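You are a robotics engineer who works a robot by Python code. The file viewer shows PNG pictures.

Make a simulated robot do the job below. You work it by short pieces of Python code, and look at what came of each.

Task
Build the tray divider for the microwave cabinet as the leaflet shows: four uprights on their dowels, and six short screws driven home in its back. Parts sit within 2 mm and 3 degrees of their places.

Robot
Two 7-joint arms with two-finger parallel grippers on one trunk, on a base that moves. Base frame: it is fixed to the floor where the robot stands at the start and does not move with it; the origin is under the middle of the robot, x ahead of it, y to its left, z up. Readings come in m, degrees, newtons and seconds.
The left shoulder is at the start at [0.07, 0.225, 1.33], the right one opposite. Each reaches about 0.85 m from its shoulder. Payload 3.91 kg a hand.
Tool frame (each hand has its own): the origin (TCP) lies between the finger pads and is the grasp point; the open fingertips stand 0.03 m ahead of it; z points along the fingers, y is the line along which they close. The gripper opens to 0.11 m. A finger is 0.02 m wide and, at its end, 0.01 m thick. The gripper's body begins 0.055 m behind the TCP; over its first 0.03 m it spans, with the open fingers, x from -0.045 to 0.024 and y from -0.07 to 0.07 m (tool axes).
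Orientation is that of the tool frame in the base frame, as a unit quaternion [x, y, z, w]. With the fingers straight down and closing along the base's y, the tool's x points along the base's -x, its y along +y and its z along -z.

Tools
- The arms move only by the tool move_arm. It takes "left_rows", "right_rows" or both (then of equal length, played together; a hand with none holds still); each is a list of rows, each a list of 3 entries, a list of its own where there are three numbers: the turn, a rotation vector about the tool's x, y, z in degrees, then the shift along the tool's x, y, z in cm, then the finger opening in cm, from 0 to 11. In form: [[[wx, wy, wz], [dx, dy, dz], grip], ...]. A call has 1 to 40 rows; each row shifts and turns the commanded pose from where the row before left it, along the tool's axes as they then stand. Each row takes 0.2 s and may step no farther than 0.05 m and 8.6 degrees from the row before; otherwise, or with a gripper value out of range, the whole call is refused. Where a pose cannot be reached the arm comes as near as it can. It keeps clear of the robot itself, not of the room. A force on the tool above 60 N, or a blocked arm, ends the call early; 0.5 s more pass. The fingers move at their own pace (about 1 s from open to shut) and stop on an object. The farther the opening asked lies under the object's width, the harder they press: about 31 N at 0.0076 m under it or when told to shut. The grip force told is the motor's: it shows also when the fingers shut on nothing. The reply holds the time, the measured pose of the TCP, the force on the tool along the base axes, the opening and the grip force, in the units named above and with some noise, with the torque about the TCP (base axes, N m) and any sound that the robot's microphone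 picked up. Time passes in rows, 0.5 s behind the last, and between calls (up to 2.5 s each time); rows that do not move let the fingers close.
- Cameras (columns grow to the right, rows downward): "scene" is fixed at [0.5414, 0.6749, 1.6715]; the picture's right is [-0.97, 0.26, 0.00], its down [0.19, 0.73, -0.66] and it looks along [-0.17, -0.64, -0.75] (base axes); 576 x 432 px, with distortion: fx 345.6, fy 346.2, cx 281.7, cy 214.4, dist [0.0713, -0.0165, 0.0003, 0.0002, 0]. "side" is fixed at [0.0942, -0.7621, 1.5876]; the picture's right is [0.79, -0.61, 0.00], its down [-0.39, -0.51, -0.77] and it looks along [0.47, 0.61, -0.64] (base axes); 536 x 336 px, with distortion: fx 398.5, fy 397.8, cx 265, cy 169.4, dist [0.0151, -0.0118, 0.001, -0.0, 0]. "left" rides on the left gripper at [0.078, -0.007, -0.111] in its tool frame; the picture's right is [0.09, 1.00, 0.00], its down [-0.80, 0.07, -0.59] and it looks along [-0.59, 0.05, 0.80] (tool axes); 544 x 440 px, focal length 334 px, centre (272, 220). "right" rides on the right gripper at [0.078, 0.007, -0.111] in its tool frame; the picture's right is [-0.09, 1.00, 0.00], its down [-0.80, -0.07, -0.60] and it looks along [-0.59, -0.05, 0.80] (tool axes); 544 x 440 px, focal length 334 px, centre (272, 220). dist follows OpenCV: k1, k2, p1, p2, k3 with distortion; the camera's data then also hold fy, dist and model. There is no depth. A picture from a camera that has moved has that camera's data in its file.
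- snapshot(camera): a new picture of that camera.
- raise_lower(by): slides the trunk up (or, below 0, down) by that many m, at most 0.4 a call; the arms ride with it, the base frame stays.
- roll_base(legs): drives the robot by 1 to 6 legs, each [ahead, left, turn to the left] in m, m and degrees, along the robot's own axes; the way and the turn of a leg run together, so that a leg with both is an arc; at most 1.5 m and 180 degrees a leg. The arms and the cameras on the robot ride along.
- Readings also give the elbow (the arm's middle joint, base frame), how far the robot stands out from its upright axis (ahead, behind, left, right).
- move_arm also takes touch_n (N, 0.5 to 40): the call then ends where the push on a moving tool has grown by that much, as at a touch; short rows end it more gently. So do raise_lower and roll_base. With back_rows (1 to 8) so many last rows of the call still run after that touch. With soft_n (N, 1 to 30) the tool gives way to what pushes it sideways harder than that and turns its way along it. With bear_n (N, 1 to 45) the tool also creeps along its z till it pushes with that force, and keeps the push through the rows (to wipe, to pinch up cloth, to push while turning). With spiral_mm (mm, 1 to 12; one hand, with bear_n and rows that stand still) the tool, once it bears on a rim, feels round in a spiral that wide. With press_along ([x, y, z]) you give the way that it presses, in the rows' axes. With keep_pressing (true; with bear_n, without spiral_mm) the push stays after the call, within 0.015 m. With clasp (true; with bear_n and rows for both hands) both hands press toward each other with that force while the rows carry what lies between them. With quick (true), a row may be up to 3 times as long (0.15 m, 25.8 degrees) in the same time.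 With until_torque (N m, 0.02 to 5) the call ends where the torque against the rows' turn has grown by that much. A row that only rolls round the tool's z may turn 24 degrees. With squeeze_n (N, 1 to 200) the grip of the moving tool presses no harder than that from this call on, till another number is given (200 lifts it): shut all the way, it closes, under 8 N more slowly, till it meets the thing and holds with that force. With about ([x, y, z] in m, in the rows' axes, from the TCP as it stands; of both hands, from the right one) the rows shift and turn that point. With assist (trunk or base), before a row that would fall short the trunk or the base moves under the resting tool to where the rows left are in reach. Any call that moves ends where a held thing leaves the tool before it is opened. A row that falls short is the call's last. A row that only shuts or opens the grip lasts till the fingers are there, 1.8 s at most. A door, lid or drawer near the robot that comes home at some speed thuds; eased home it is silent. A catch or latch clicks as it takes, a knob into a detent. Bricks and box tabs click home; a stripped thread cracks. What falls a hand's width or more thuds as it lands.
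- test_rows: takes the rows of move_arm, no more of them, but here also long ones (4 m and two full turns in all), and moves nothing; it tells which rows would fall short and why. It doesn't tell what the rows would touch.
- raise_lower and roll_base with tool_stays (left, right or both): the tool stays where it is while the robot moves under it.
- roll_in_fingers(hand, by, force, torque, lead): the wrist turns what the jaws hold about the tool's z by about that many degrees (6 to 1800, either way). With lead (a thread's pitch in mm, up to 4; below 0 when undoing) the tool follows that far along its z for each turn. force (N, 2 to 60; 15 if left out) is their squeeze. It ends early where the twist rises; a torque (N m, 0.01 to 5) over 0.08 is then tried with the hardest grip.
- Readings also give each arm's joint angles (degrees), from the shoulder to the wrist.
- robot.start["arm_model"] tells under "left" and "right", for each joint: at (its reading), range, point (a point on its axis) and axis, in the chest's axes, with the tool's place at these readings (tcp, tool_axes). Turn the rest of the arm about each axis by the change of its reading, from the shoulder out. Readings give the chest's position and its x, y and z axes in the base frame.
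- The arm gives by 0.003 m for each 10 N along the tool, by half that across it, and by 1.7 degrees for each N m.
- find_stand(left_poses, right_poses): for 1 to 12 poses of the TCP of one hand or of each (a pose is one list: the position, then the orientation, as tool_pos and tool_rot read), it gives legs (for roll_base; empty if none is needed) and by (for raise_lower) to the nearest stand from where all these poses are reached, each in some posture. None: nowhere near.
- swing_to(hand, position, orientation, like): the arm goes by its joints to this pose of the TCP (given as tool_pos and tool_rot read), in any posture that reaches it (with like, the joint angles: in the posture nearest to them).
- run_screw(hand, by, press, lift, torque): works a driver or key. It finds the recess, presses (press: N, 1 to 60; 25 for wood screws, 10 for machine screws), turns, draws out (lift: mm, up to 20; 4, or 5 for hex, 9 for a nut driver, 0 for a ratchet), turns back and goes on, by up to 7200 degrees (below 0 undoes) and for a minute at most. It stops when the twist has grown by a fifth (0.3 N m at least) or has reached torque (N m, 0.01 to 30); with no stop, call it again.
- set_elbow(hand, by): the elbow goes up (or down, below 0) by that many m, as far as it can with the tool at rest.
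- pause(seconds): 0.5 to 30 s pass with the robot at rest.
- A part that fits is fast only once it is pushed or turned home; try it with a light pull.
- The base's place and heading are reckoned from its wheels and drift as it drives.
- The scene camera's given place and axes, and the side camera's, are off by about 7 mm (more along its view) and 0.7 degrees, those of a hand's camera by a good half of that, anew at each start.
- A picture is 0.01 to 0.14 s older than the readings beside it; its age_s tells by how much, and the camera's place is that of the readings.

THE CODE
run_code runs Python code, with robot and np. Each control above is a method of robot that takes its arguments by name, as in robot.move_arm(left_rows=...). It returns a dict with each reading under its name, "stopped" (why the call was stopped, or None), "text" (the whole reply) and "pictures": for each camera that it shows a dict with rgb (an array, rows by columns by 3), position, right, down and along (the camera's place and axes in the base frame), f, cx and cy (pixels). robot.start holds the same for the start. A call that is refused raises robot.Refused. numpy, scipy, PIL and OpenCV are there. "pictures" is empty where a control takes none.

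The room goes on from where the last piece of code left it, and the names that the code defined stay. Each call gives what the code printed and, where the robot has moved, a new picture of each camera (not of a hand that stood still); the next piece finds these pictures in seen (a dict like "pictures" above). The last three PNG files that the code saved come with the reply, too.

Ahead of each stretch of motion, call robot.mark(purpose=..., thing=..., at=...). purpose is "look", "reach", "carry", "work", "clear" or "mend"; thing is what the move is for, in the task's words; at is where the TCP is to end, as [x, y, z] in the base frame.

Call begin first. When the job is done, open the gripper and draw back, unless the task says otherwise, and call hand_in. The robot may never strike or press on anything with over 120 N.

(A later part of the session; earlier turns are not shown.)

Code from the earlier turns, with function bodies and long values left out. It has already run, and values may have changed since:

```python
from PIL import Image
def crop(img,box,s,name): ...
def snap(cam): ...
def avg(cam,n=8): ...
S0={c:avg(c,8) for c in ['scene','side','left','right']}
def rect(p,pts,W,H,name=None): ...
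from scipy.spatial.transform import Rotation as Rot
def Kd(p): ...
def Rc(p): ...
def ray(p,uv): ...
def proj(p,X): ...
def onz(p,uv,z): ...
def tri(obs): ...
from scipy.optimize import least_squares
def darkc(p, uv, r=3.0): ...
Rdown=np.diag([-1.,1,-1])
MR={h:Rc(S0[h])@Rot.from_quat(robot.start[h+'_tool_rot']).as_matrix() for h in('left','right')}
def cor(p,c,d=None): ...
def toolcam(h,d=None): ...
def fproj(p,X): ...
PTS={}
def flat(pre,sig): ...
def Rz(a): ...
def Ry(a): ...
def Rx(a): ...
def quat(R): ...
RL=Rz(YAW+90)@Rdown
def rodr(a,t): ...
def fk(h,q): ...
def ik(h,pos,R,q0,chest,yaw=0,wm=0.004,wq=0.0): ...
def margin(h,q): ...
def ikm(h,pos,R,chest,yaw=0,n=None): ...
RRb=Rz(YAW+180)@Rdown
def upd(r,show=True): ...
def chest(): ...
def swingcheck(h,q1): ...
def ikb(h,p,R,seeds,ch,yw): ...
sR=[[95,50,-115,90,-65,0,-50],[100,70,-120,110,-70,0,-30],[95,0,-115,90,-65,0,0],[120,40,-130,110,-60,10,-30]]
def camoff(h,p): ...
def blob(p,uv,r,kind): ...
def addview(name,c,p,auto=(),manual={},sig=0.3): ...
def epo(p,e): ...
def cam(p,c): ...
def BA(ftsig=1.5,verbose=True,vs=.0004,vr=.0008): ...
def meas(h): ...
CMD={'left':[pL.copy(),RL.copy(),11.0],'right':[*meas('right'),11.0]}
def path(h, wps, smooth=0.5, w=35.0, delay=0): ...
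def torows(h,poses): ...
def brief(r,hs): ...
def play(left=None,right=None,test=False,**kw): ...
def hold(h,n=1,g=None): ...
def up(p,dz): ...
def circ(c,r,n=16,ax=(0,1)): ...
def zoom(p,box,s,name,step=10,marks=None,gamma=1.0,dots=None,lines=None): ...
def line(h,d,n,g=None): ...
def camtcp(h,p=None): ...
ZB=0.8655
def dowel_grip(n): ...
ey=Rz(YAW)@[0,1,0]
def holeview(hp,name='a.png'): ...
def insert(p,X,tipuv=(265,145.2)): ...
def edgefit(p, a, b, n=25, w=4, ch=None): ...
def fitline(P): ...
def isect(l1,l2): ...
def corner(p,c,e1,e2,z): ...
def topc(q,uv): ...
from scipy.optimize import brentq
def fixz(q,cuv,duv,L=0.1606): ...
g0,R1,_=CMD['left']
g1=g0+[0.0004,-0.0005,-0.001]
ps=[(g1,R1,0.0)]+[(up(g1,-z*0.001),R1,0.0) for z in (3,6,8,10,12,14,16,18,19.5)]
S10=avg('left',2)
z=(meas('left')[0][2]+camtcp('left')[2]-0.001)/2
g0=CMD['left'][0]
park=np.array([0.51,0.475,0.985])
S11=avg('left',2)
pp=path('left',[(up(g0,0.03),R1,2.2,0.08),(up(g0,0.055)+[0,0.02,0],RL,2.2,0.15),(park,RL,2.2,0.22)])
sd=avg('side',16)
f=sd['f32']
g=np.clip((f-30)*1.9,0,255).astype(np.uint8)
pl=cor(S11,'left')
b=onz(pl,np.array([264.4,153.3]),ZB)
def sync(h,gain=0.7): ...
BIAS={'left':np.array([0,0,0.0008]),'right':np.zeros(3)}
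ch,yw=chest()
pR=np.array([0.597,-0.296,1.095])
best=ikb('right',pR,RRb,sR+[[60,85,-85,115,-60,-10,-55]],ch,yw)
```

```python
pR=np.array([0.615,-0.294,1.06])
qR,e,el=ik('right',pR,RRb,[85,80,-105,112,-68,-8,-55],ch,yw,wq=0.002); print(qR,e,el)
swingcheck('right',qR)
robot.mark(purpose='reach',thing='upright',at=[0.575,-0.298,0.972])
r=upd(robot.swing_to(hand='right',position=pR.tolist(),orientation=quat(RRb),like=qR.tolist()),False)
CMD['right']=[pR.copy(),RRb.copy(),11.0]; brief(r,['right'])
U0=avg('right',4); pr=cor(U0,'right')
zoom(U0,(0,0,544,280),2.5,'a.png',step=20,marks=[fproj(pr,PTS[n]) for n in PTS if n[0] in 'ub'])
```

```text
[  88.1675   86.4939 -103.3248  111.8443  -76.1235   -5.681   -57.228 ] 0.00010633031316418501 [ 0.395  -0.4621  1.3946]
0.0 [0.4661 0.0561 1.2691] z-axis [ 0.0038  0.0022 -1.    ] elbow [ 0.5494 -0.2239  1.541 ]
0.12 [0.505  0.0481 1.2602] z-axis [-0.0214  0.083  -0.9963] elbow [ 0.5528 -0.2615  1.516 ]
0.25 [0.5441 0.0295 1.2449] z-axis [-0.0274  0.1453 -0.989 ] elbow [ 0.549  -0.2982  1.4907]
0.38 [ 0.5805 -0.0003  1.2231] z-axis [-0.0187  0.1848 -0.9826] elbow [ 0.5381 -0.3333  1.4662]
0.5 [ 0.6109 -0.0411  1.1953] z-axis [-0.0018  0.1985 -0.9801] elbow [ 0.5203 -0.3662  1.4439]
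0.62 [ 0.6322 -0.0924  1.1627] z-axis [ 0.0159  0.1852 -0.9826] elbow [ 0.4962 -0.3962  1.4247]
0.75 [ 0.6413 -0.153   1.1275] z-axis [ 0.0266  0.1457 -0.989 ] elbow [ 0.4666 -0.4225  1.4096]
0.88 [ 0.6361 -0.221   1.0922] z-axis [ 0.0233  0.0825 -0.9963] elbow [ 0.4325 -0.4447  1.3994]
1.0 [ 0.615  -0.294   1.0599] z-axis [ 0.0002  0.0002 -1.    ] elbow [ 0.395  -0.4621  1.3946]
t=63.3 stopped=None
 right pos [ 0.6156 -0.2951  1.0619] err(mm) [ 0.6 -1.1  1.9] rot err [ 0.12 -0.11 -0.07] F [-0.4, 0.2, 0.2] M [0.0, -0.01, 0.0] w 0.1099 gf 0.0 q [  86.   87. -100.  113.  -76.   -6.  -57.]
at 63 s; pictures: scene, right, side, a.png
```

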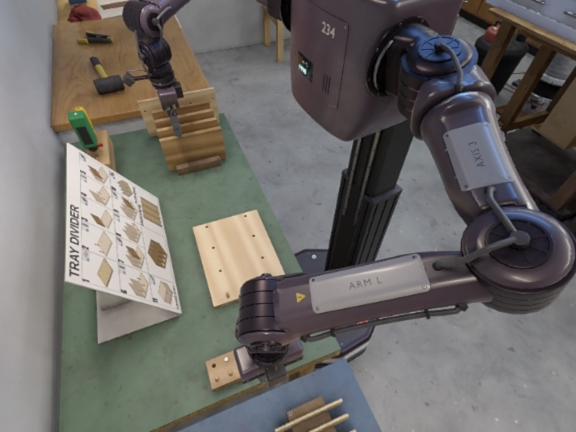

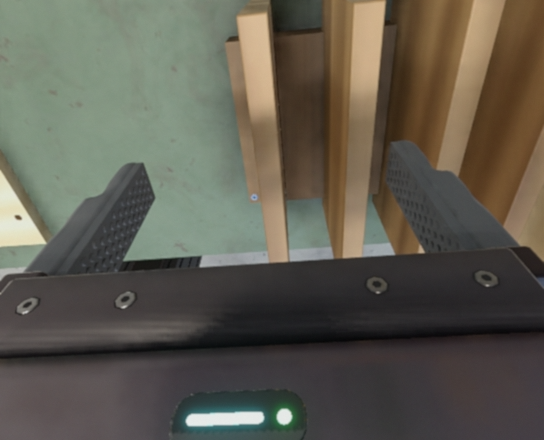

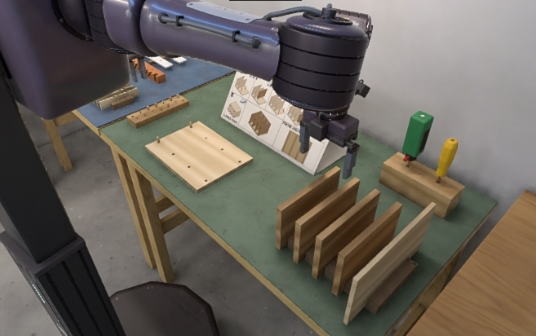

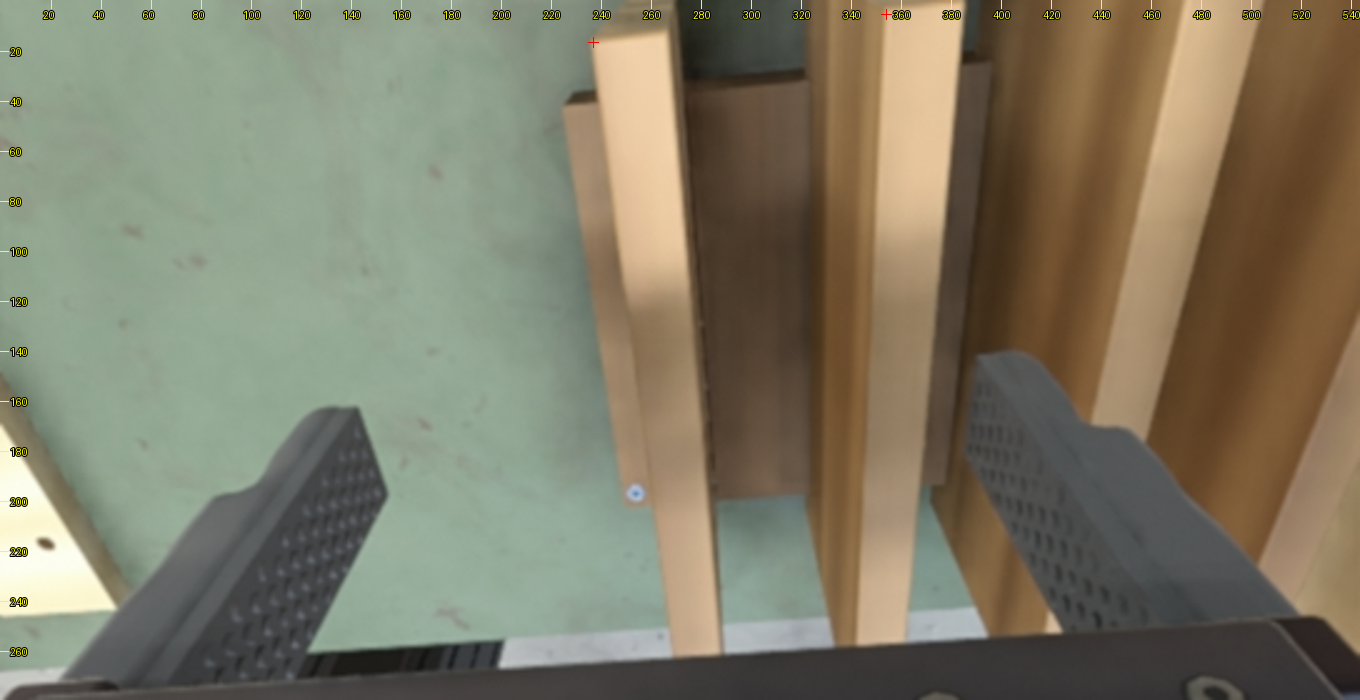

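```python
ZU=0.9868
def topface(p,c,eL,eR,eF,z):
    pr=cor(p,c); lL=fitline(onz(pr,edgefit(p,*eL),z)); lR=fitline(onz(pr,edgefit(p,*eR),z))
    tL=lL[1]*np.sign(lL[1][0]); tR=lR[1]*np.sign(lR[1][0]); t=(tL+tR)/2; n=np.array([-t[1],t[0],0])
    F=onz(pr,edgefit(p,*eF,n=8,w=2.5),z).mean(0); c0=(lL[0]+lR[0])/2
    end=c0+t*((F-c0)@t)
    print('yaw',np.degrees(np.arctan2(tL[1],tL[0])).round(2),np.degrees(np.arctan2(tR[1],tR[0])).round(2),'thick',((lL[0]-lR[0])@n*1000).round(1),'end',end,'mid',end-0.1*t)
    return end,t
e0,t0=topface(U0,'right',((237.5,20),(267,255)),((267.5,20),(287,255)),((243,14.3),(262,12)),ZU)
e1,t1=topface(U0,'right',((354.5,10),(342.3,250)),((384,10),(361.5,250)),((360,3.3),(380,1.5)),ZU)
zoom(U0,(225,0,395,50),8,'a.png',gamma=1.3)
```

```text
yaw 5.73 5.86 thick 14.6 end [ 0.6752 -0.2869  0.9868] mid [ 0.5757 -0.297   0.9868]
yaw 5.87 5.76 thick 14.5 end [ 0.681  -0.3413  0.9868] mid [ 0.5815 -0.3515  0.9868]
at 63 s; pictures: a.png
```

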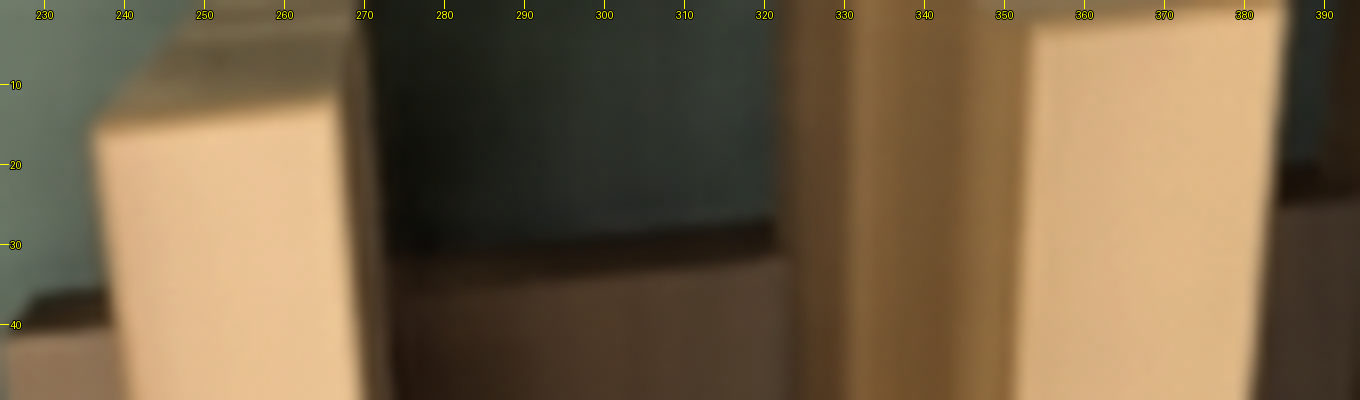

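```python
print('rack screw',tri([(cor(U0,'right'),np.array([253.8,197.])),(cam(S0['scene'],'scene'),np.array([217.5,158.3]))]))
sync('right',0.5)
gp=e0-0.058*t0; gp[2]=0.934
robot.mark(purpose='reach',thing='upright',at=gp.tolist())
pp=path('right',[(np.r_[gp[:2],1.028],RRb,2.8,0.03),(up(gp,0.02),RRb,2.8,0.09),(gp,RRb,2.8,0.04)])
play(right=pp,test=True)
r=play(right=pp)
U1=avg('right',3)
Image.fromarray(U1['rgb']).resize((1088,880),Image.BICUBIC).save('a.png')
```

```text
rack screw (array([ 0.5051, -0.2795,  0.8795]), [array([0.1, 0.1]), array([-0.1,  0.1])])
15 rows; every row is in reach
t=66.4 stopped=None
 right pos [ 0.6181 -0.2932  0.9325] err(mm) [ 0.6 -0.5 -1.5] rot err [ 0.    0.   -0.07] F [-0.5, 0.6, -0.4] M [-0.01, 0.02, 0.0] w 0.0280 gf 0.1 q [  74.   76. -112.   99.  -53.   -9.  -61.]
  > right joints allow a turn about the tool's z of: [230.0, -110.0]
at 66 s; pictures: scene, right, side, a.png
```

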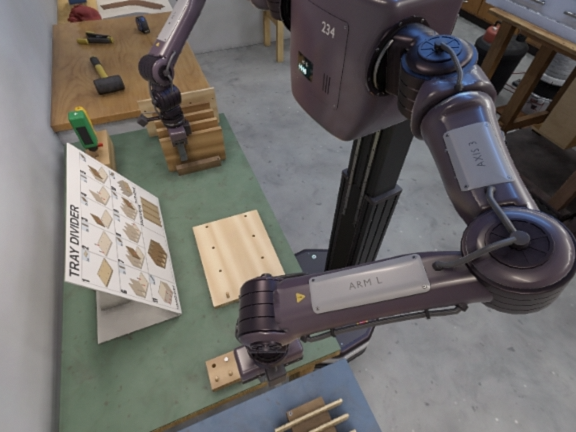

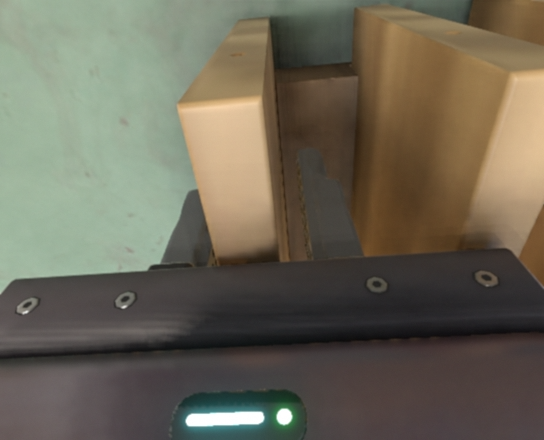

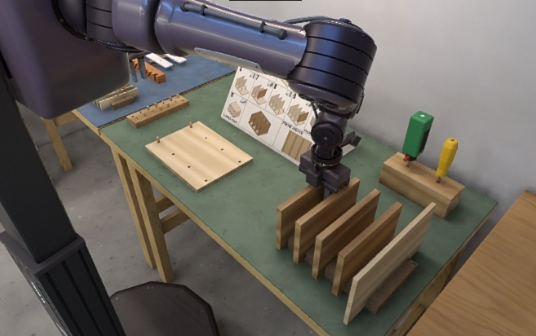

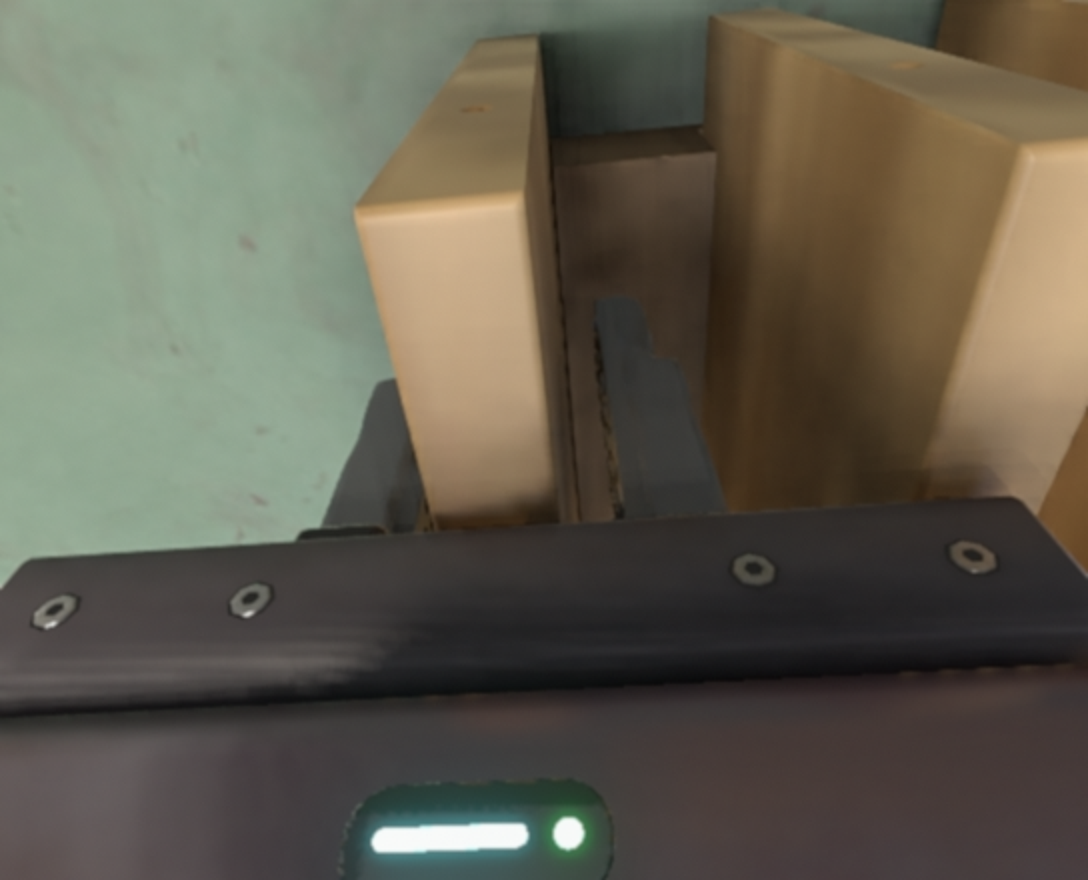

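```python
tr=toolcam('right')
def endface(cs):
    # cs: top-left, top-right, bottom-left, bottom-right pixels of the far end face
    rs=ray(tr,np.array(cs,float)); o=tr['position']; out=[]
    for a,b in ((0,1),(2,3)):
        f=lambda z: np.linalg.norm(onz(tr,np.array(cs[a],float),z)-onz(tr,np.array(cs[b],float),z))-0.015
        z=brentq(f,-0.09,0.2); out.append((onz(tr,np.array(cs[a],float),z)+onz(tr,np.array(cs[b],float),z))/2)
    return np.array(out)*1000
zoom(U1,(170,5,290,125),9,'a.png',step=5)
print(endface([(177.3,103.5),(262,96.5),(238.5,20),(269.5,17.3)]))
for z in (-0.055,-0.053): print(onz(tr,np.array([(177.3,103.5),(262,96.5),(211,255),(276,255)]),z)*1000)
for z in (0.075,0.077): print(onz(tr,np.array([(238.5,20),(269.5,17.3)]),z)*1000)
```

```text
[[ 57.1974  -1.3587 -50.3112]
 [ 57.4501  -0.9389  77.0908]]
[[ 58.5922  -7.415  -55.    ]
 [ 58.4729   6.4038 -55.    ]
 [ 25.4167  -8.4999 -55.    ]
 [ 24.1476   5.8268 -55.    ]]
[[ 58.0248  -8.0307 -53.    ]
 [ 57.9013   6.2917 -53.    ]
 [ 23.6404  -9.1552 -53.    ]
 [ 22.325    5.6936 -53.    ]]
[[57.7456 -8.2378 75.    ]
 [57.5283  6.5929 75.    ]]
[[57.568  -8.4294 77.    ]
 [57.3484  6.5617 77.    ]]
at 66 s; pictures: a.png
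```

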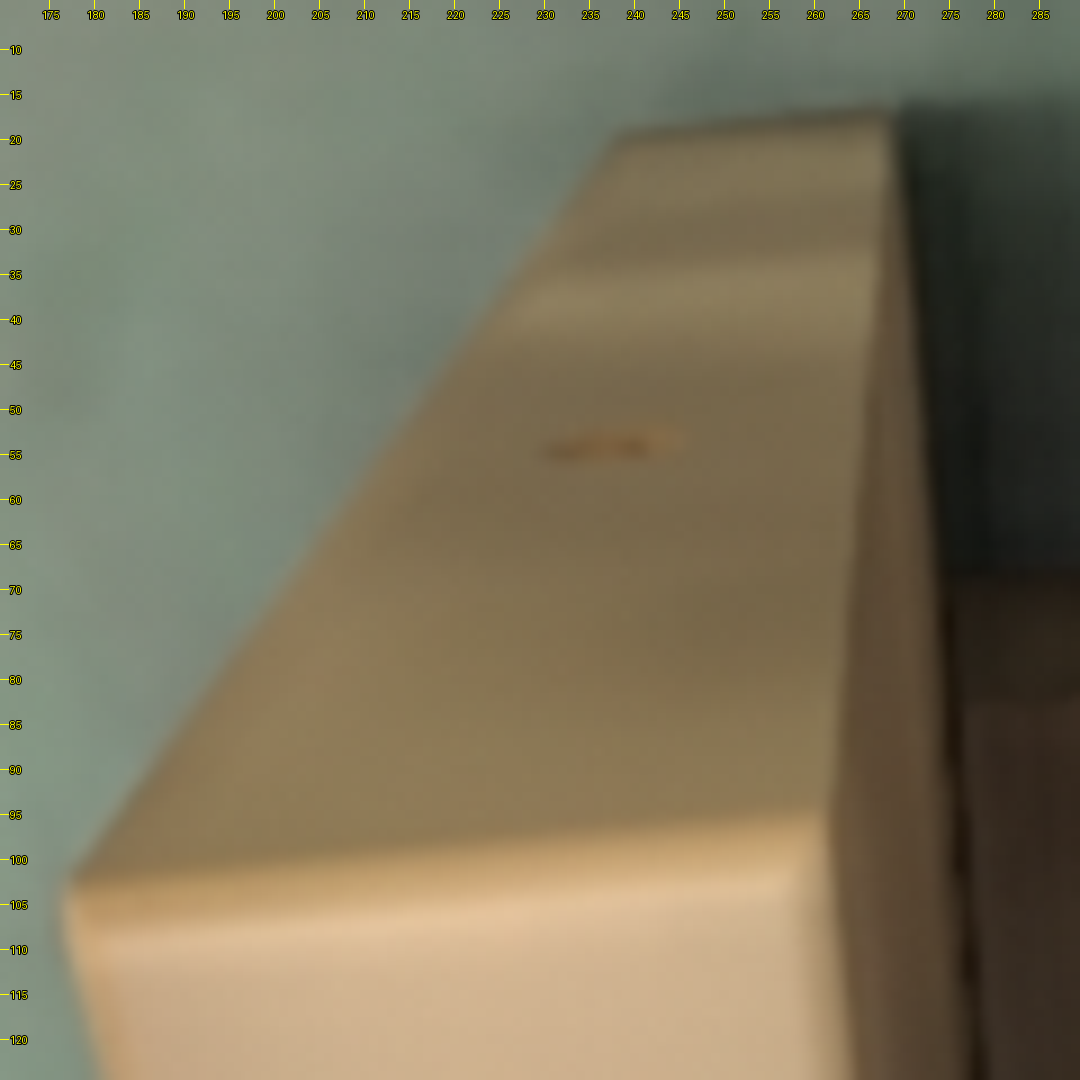

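```python
g0=CMD['right'][0]+ey*0.001
r=play(right=[(g0,RRb,2.8),(g0,RRb,0.0)])
U2=avg('right',2)
BY=5.2; tB=Rz(BY)@[1,0,0]; nB=Rz(BY)@[0,1,0]; RU=Rz(BY+180)@Rdown
row3=np.array([0.5615,0.2436,ZB])-0.06*tB
tgt=row3+0.0425*tB; tgt[2]=ZB+0.0795+0.028
robot.mark(purpose='carry',thing='upright',at=up(tgt,-0.028).tolist())
pp=path('right',[(up(g0,0.04),RRb,0,0.06),(up(g0,0.06),RRb,0,0.1),(up(tgt,0.02),RU,0,0.2),(tgt,RU,0,0.05)],smooth=0.6)
t=play(right=pp,test=True)
if 'every row' in t['text']: r=play(right=pp)
U3=avg('right',4)
Image.fromarray(U3['rgb']).resize((1088,880),Image.BICUBIC).save('a.png')
```

```text
t=67.3 stopped=None
 right pos [ 0.6186 -0.2906  0.9315] err(mm) [ 1.2  1.1 -2.5] rot err [0.11 0.01 0.04] F [1.5, -0.5, 0.1] M [-0.04, 0.03, 0.06] w 0.0151 gf 31.2 q [  74.   76. -112.   99.  -53.  -10.  -61.]
  > right joints allow a turn about the tool's z of: [230.0, -110.0]
23 rows; every row is in reach
t=73.0 stopped=None
 right pos [0.5428 0.244  0.9732] err(mm) [-1.3  2.   0.2] rot err [-0.12  0.22  0.19] F [-0.1, 0.4, -2.9] M [0.0, -0.11, 0.01] w 0.0151 gf 30.9 q [  77.  -13. -107.   62.  -72.   -5.   -5.]
  > right joints allow a turn about the tool's z of: [190.0, -110.0]
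at 73 s; pictures: scene, right, side, a.png
```

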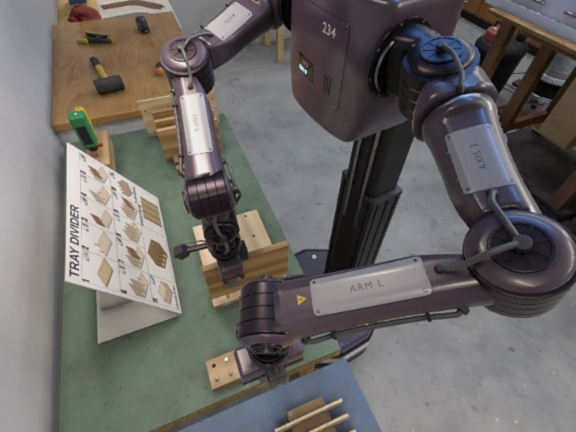

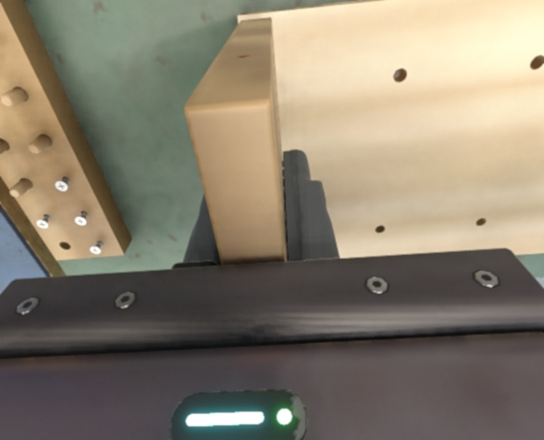

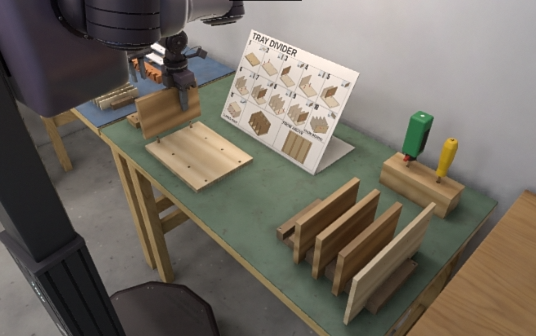

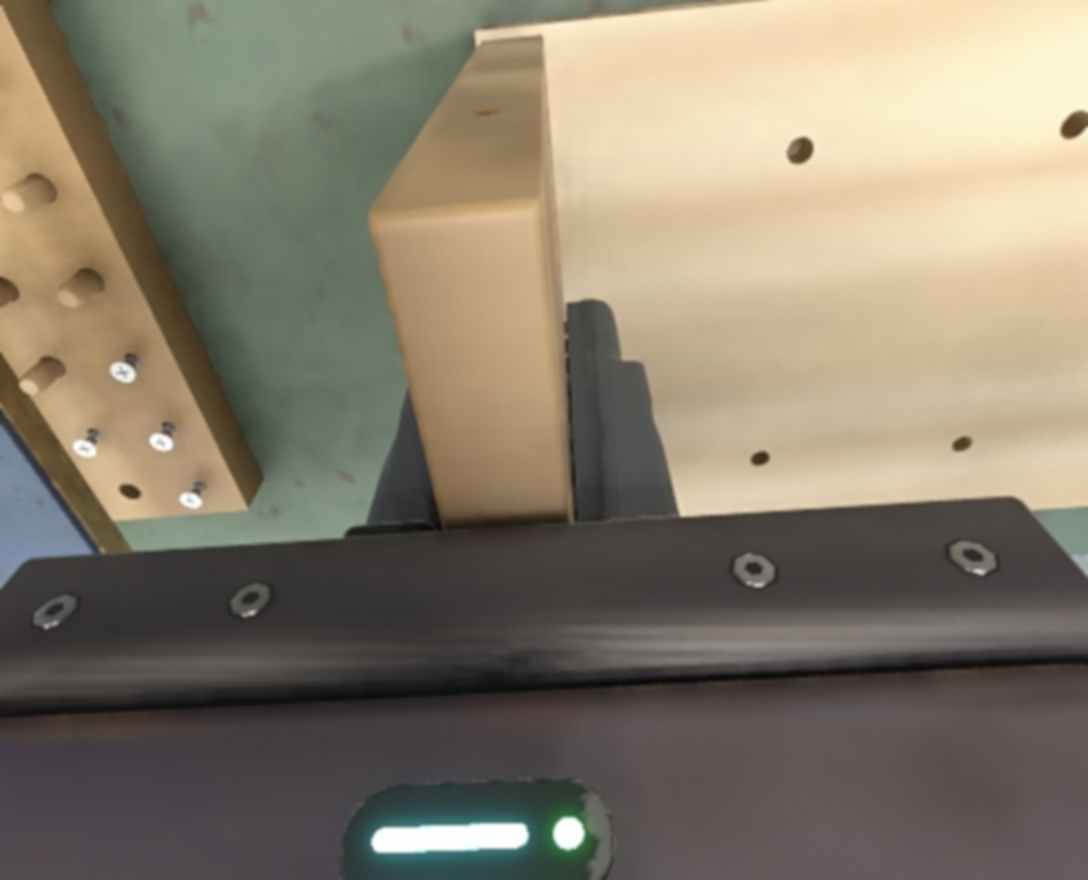

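```python
LH={f'h{i}{s}':np.array([0.06*(1 if s=='f' else -1),(i-1.5)*0.081,0]) for i in range(4) for s in 'nf'}
LH.update({'clf':np.array([.1,.135,0]),'crf':np.array([.1,-.135,0]),'cln':np.array([-.1,.135,0]),'crn':np.array([-.1,-.135,0])})
def boardfit(p,c,obs,B0,edges=()):
    # board pose (x,y,z,yaw,+small tilts) in the picture's own frame
    pc=cor(p,c); ns=list(obs)
    def RB(x): return Rz(x[3])@Rx(x[4])@Ry(x[5])
    def f(x):
        r=[(fproj(pc,np.array([LH[n] for n in ns])@RB(x).T+x[:3])-np.array([obs[n] for n in ns])).ravel()/0.25] if ns else []
        for a,b,pts in edges:
            A,B=fproj(pc,np.array([a,b])@RB(x).T+x[:3]); t=(B-A)/np.linalg.norm(B-A); r.append(((pts-A)@[-t[1],t[0]])/(0.3*np.sqrt(len(pts)/2)))
        return np.concatenate(r+[[(x[2]-ZB)/0.0012],x[4:]/0.12])
    s=least_squares(f,np.r_[B0,0,0],x_scale=[.001,.001,.001,.1,.1,.1]); print('board',s.x.round(4),'res',(s.fun[:2*len(ns)]*0.25).round(1))
    return s.x[:3],RB(s.x),s.x
BP=np.r_[row3-1.5*0.081*nB,BY]
def findholes(p,c,ns):
    pc=cor(p,c); o={}
    for n in ns:
        Xw=BP[:3]+Rz(BP[3])@LH[n]; uv=fproj(pc,Xw); dist=(Xw-pc['position'])@pc['along']
        q=blob(p,uv,p['f']*0.004/dist*1.3+2.5,'hole')
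        if q is not None: o[n]=q
    return o
ob=findholes(U3,'right',['h2f','h2n','h1n','h1f']); print(ob)
bt,bR,bx=boardfit(U3,'right',ob,BP)
pr=cor(U3,'right'); print('corner pred',fproj(pr,bt+bR@LH['clf']))
zoom(U3,(225,0,295,70),14,'a.png',step=5,marks=[fproj(pr,bt+bR@LH['clf'])])
zoom(U3,(175,80,320,270),6,'b.png',step=10)
g=np.clip((U3['f32']-60)*1.6,0,255).astype(np.uint8)
zoom(g,(230,0,400,25),8,'c.png',step=10)
```

```text
{'h2f': array([399.7691,  74.9037]), 'h2n': array([379.6441, 228.7491]), 'h1n': array([480.5064, 221.4849])}
board [0.5115 0.1162 0.8659 5.1809 0.0071 0.0054] res [-0.  0.  0. -0.  0.  0.]
corner pred [236.7906  14.9099]
at 73 s; pictures: a.png, b.png, c.png
```

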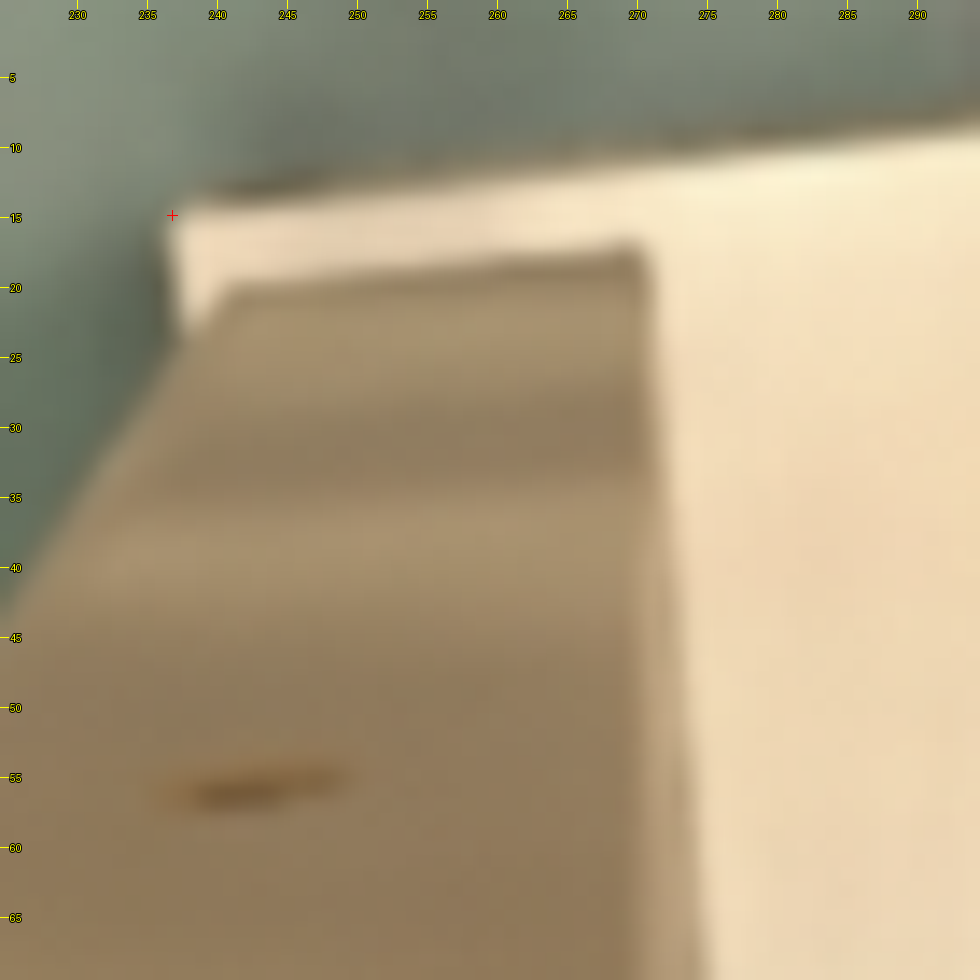

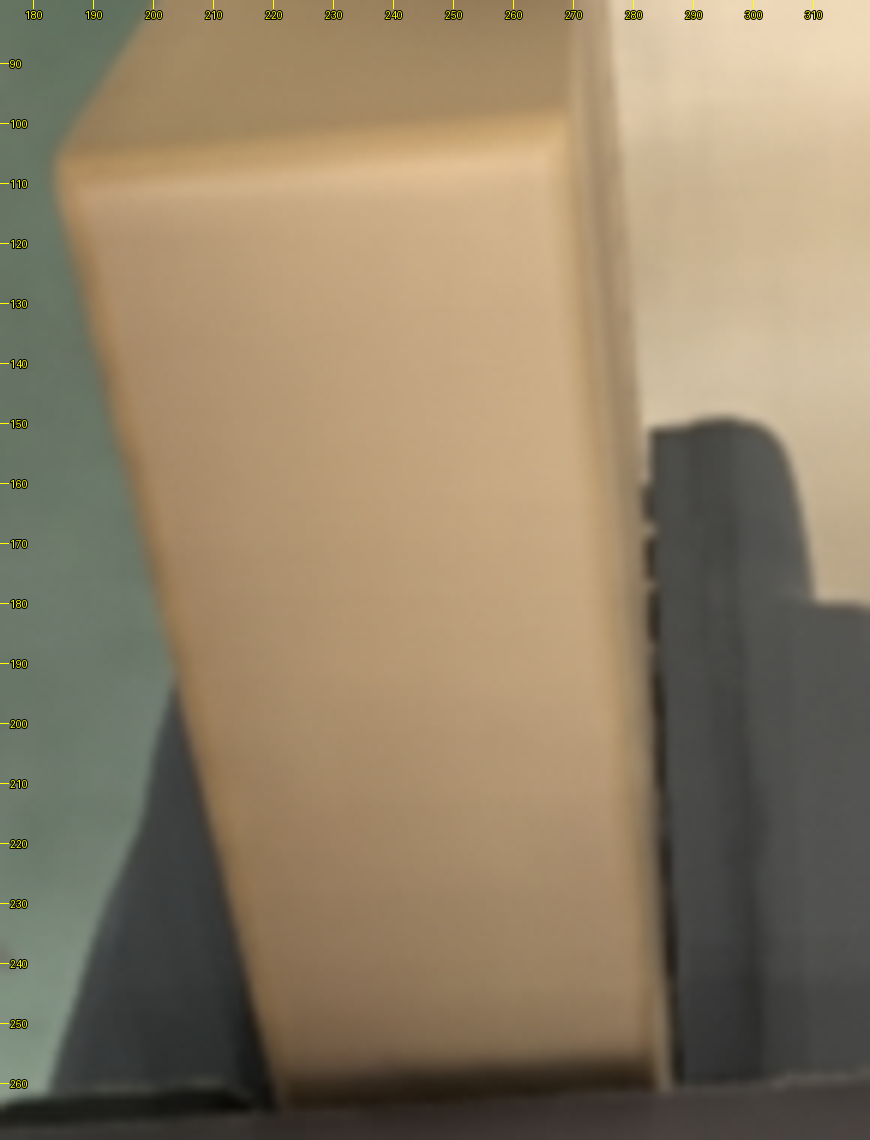

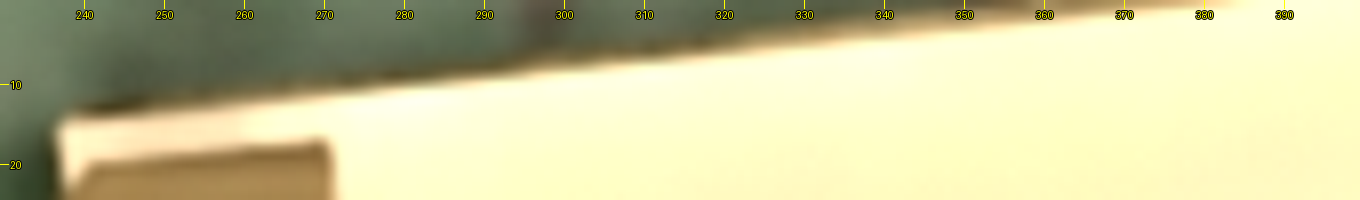

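```python
def uprightfit(p,zb=0.079,zt=-0.051,dy=0):
    # seeds from the nominal pose in the hand
    A=fproj(tr,np.array([[0.0575,0.0075,zb],[-0.008,0.0075,zb],[0.0575,-0.006,zb],[0.0575,0.006,zb]]))
    eR=edgefit(p,A[0]+[0,6],A[1],n=40,w=3.5,ch=lambda f:f.sum(2))
    eE=edgefit(p,A[2]+[2,dy],A[3]+[-1,dy],n=10,w=3.0,ch=lambda f:f.sum(2))
    lR=fitline(onz(tr,eR,zb)); t=lR[1]*np.sign(lR[1][0]); n=np.array([-t[1],t[0],0])
    E=onz(tr,eE,zb); E=np.median(E,0); c=lR[0]+t*((E-lR[0])@t)-0.0075*n
    print('upright end centre (tool, mm)',(c*1000).round(2),'yaw in hand',np.degrees(np.arctan2(t[1],t[0])).round(2))
    return c,t,np.vstack([eR,eE])
def align(p,bt,bR,row,c,t):
    R=Rc(p).T@MR['right']; T=camtcp('right',p)
    hf=T+R@(c-0.04*t); hn=T+R@(c-0.16*t); df=bt+bR@LH[f'h{row}f']; dn=bt+bR@LH[f'h{row}n']
    ef,en=(bR.T@(df-hf))*1000,(bR.T@(dn-hn))*1000; print('dowel - hole (board axes, mm): far',ef.round(2),'near',en.round(2))
    dyaw=np.degrees((ef[1]-en[1])/120); mid=(hf+hn)/2; d=(df+dn)/2-mid
    dT=d+(Rz(dyaw)-np.eye(3))@(T-mid); print('turn',round(dyaw,2),'TCP shift',(dT*1000).round(2),'tool tilt',np.degrees(R[:2,2]).round(2))
    return dT,dyaw
c,t,pts=uprightfit(U3)
dT,dyaw=align(U3,bt,bR,3,c,t)
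c2,t2,_=uprightfit(U2)
zoom(U3,(225,0,305,160),7,'a.png',step=10,dots=pts)
# yaw from the top face
eL=edgefit(U3,(186.5,120),(201,185),n=20,w=3); eL2=edgefit(U3,(207,205),(217,250),n=20,w=3)
l=fitline(onz(tr,np.vstack([eL,eL2]),-0.0505)); print(l,np.degrees(np.arctan(l[1][1]/l[1][0])))
```

```text
upright end centre (tool, mm) [57.33 -0.19 79.  ] yaw in hand 0.05
dowel - hole (board axes, mm): far [ -0.01  -1.97 -28.  ] near [ -0.02  -2.03 -28.41]
turn 0.03 TCP shift [  0.16  -1.97 -28.21] tool tilt [-0.18 -0.27]
upright end centre (tool, mm) [57.53 -0.12 79.  ] yaw in hand 0.23
(array([ 0.0373, -0.008 , -0.0505]), array([-1.    , -0.0073, -0.    ])) 0.42080313340736636
at 73 s; pictures: a.png
```

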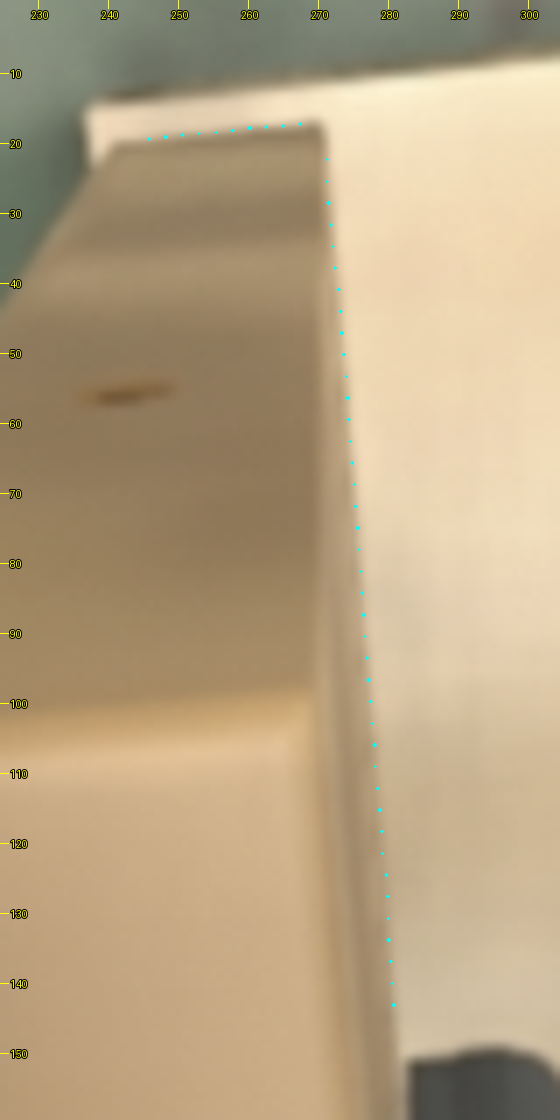

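```python
BP=bx[:4].copy()
g0,R0,_=CMD['right']; g1=g0+[dT[0],dT[1],-0.005]
r=play(right=[(g0+(g1-g0)*0.6,R0,0.0),(g1,R0,0.0)])
def ucheck(row,ns,zb=0.079):
    p=avg('right',3); ob=findholes(p,'right',ns); bt,bR,bx=boardfit(p,'right',ob,BP); c,t,pts=uprightfit(p,zb); return (p,)+align(p,bt,bR,row,c,t)
U4,dT,dyaw=ucheck(3,['h2f','h2n','h1n'])
```

```text
t=73.9 stopped=None
 right pos [0.5444 0.2414 0.9661] err(mm) [ 0.2  1.4 -1.9] rot err [-0.12  0.22  0.07] F [-0.3, -0.7, -3.8] M [0.02, -0.07, -0.02] w 0.0151 gf 31.1 q [  76.  -13. -108.   62.  -71.   -5.   -5.]
  > right joints allow a turn about the tool's z of: [190.0, -110.0]
board [ 0.5152  0.1161  0.8659  5.3149 -0.0038  0.0024] res [-0. -0.  0. -0. -0.  0.]
upright end centre (tool, mm) [57.35 -0.23 79.  ] yaw in hand -0.02
dowel - hole (board axes, mm): far [ -0.18   0.69 -22.44] near [ -0.18   0.63 -22.66]
turn 0.03 TCP shift [ -0.24   0.66 -22.55] tool tilt [-0.08 -0.31]
at 74 s; pictures: scene, right, side
```

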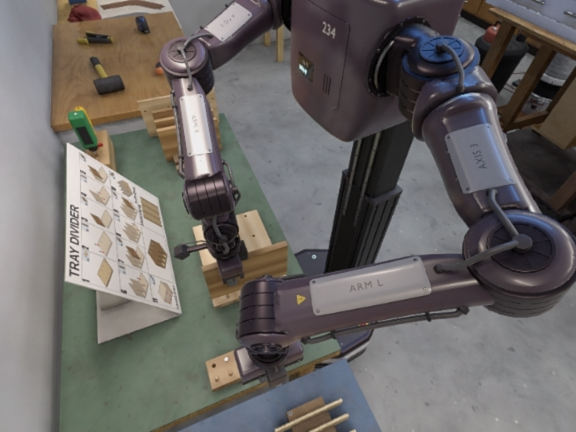

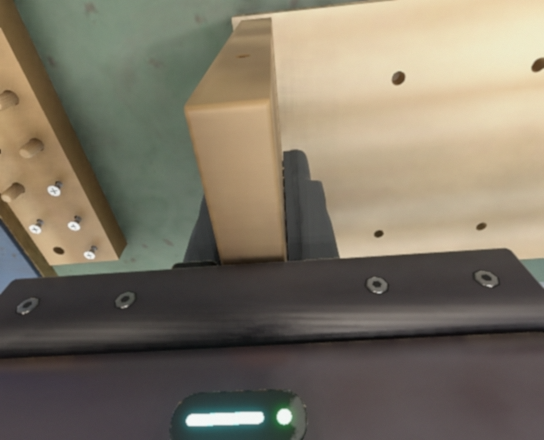

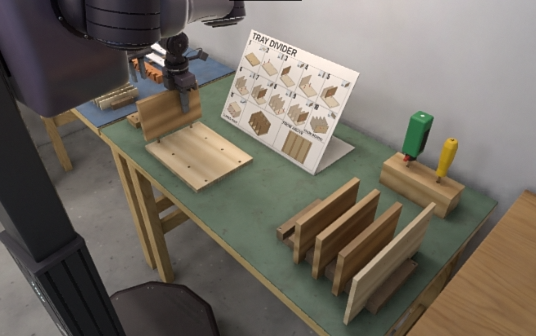

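```python
g0,R0,_=CMD['right']; g1=g0+[-0.0002,0.0005,-0.001]
robot.mark(purpose='work',thing='upright',at=up(g1,-0.0215).tolist())
ps=[(g1,R0,0.0)]+[(up(g1,-z*0.001),R0,0.0) for z in (2.5,4.5,7,10,13,16,19,21,23,25,27)]
r=play(right=ps,touch_n=15)
U5,dT,dyaw=ucheck(3,['h2f','h2n','h1n'])
```

```text
t=76.0 stopped=stopped in row 8 (right hand): the force on the tool changed by as much as was asked; the commanded pose now lies on the row's line, as far along as the tool got
 right pos [0.5438 0.2419 0.9559] err(mm) [-0.2  1.4 15.9] rot err [-0.14  0.45  0.07] F [1.2, -1.1, -4.8] M [0.05, -0.03, 0.04] w 0.0151 gf 30.5 q [  75.  -14. -108.   60.  -70.   -5.   -6.]
  > right joints allow a turn about the tool's z of: [190.0, -110.0]
  > stopped in row 8 (right hand): the force on the tool changed by as much as was asked; the commanded pose now lies on the row's line, as far along as the tool got
board [ 0.5144  0.1164  0.8658  5.1684 -0.0062  0.0026] res [-0. -0.  0.  0. -0. -0.]
upright end centre (tool, mm) [57.38 -0.29 79.  ] yaw in hand -0.21
dowel - hole (board axes, mm): far [  0.42  -0.13 -12.27] near [  0.42   0.48 -12.89]
turn -0.29 TCP shift [  0.42  -0.   -12.58] tool tilt [-0.28 -0.23]
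at 76 s; pictures: scene, right, side
```

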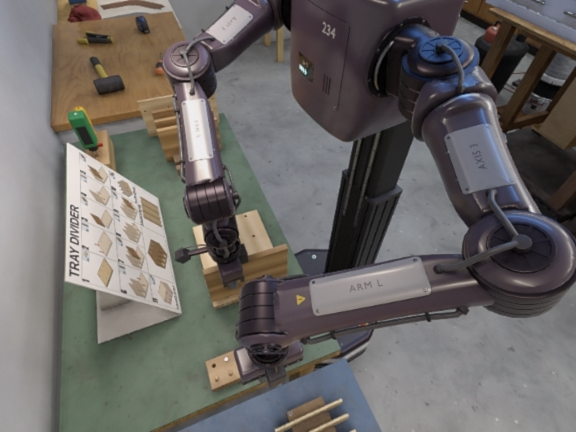

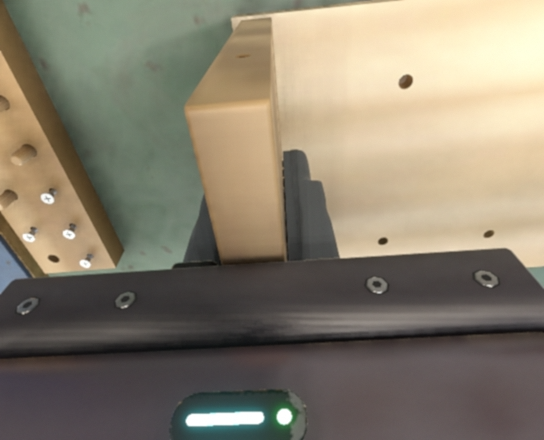

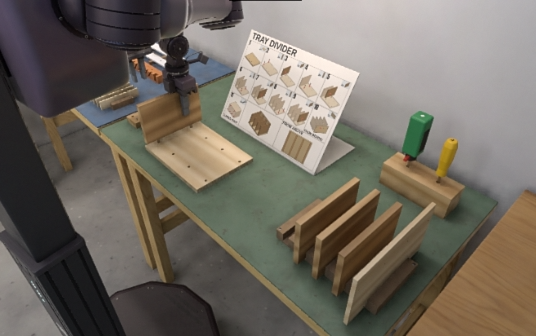

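```python
r=play(right=hold('right',9),bear_n=35)
U6,dT,dyaw=ucheck(3,['h2f','h2n','h1n'])
sd=avg('side',4)
zoom(sd,(130,80,230,165),10,'a.png')
Image.fromarray(U6['rgb']).resize((1088,880),Image.BICUBIC).save('b.png')
```

```text
t=77.9 stopped=None
 right pos [0.5441 0.2424 0.95  ] err(mm) [ 0.3  0.5 -5.9] rot err [-0.11 -0.12  0.12] F [0.7, -5.5, 31.8] M [-0.13, 0.11, 0.05] w 0.0151 gf 30.9 q [  74.  -15. -109.   57.  -69.   -5.   -8.]
  > right joints allow a turn about the tool's z of: [210.0, -80.0]
board [ 0.5121  0.117   0.8659  5.274   0.1688 -0.0031] res [-0.1  0.1 -0.1 -0.6  0.2  0.4]
upright end centre (tool, mm) [57.43 -0.28 79.  ] yaw in hand -0.21
dowel - hole (board axes, mm): far [ 0.11  0.28 -5.2 ] near [ 0.1   0.85 -5.71]
turn -0.27 TCP shift [ 0.07  0.39 -5.46] tool tilt [-0.21 -0.28]
at 78 s; pictures: scene, right, side, a.png, b.png
```

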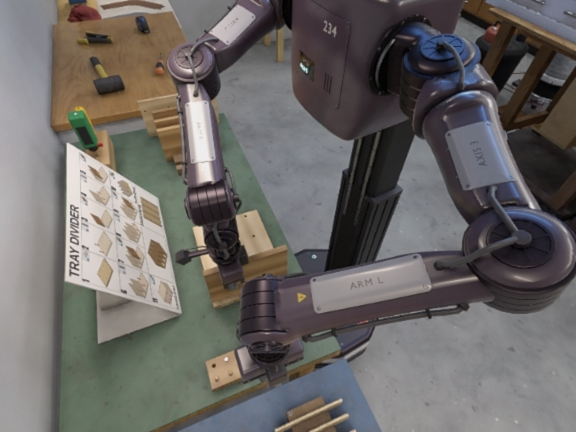

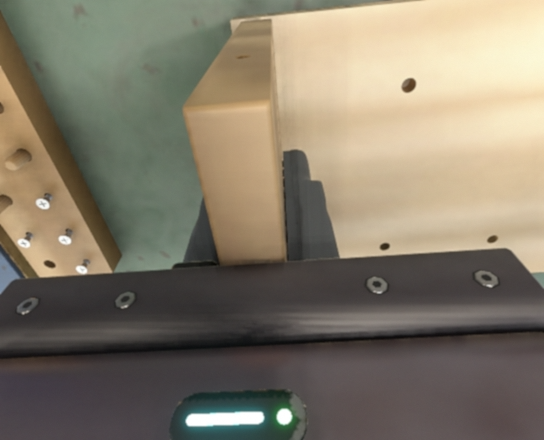

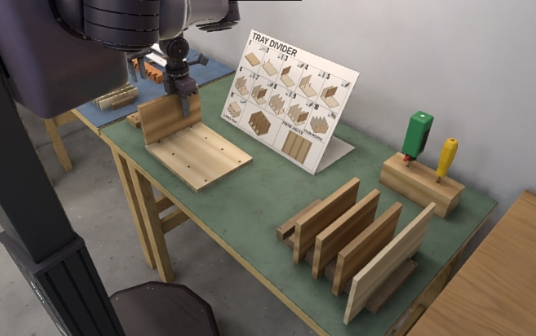

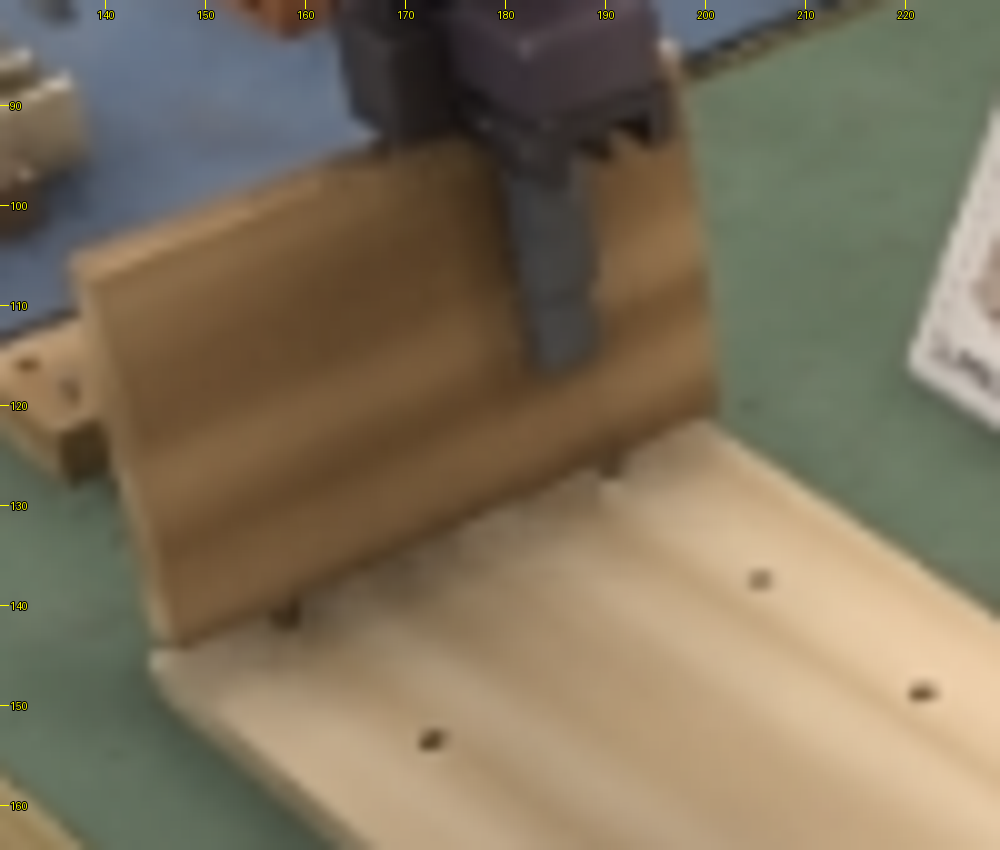

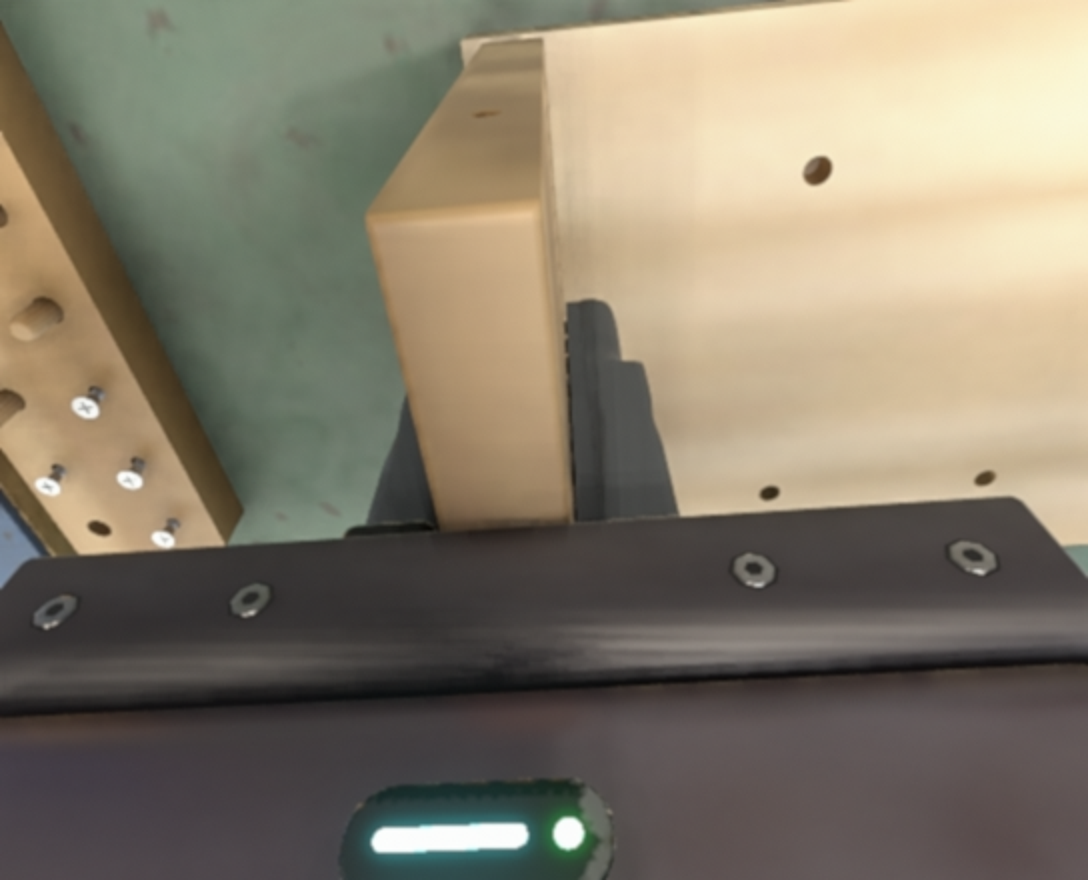

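```python
r=play(right=hold('right',8),bear_n=45)
U7,dT,dyaw=ucheck(3,['h2f','h2n','h1n'])
sd=avg('side',4)
zoom(sd,(130,80,230,165),10,'a.png')
```

```text
t=79.8 stopped=None
 right pos [0.5443 0.2423 0.9472] err(mm) [ 0.2 -0.1 -2.8] rot err [-0.11 -0.01  0.  ] F [1.2, -7.8, 43.9] M [-0.17, 0.17, 0.03] w 0.0151 gf 30.7 q [  74.  -15. -110.   56.  -69.   -4.   -8.]
  > right joints allow a turn about the tool's z of: [210.0, -80.0]
board [0.5155 0.122  0.8777 4.5356 0.5693 0.6113] res [ 0.4  1.4 -2.6 -2.2  2.  -0. ]
upright end centre (tool, mm) [56.83 -0.35 79.  ] yaw in hand -0.41
dowel - hole (board axes, mm): far [4.14 4.38 9.09] near [4.12 6.53 9.73]
turn -1.03 TCP shift [3.87 4.9  9.42] tool tilt [-0.26 -0.33]
at 80 s; pictures: scene, side, a.png
```

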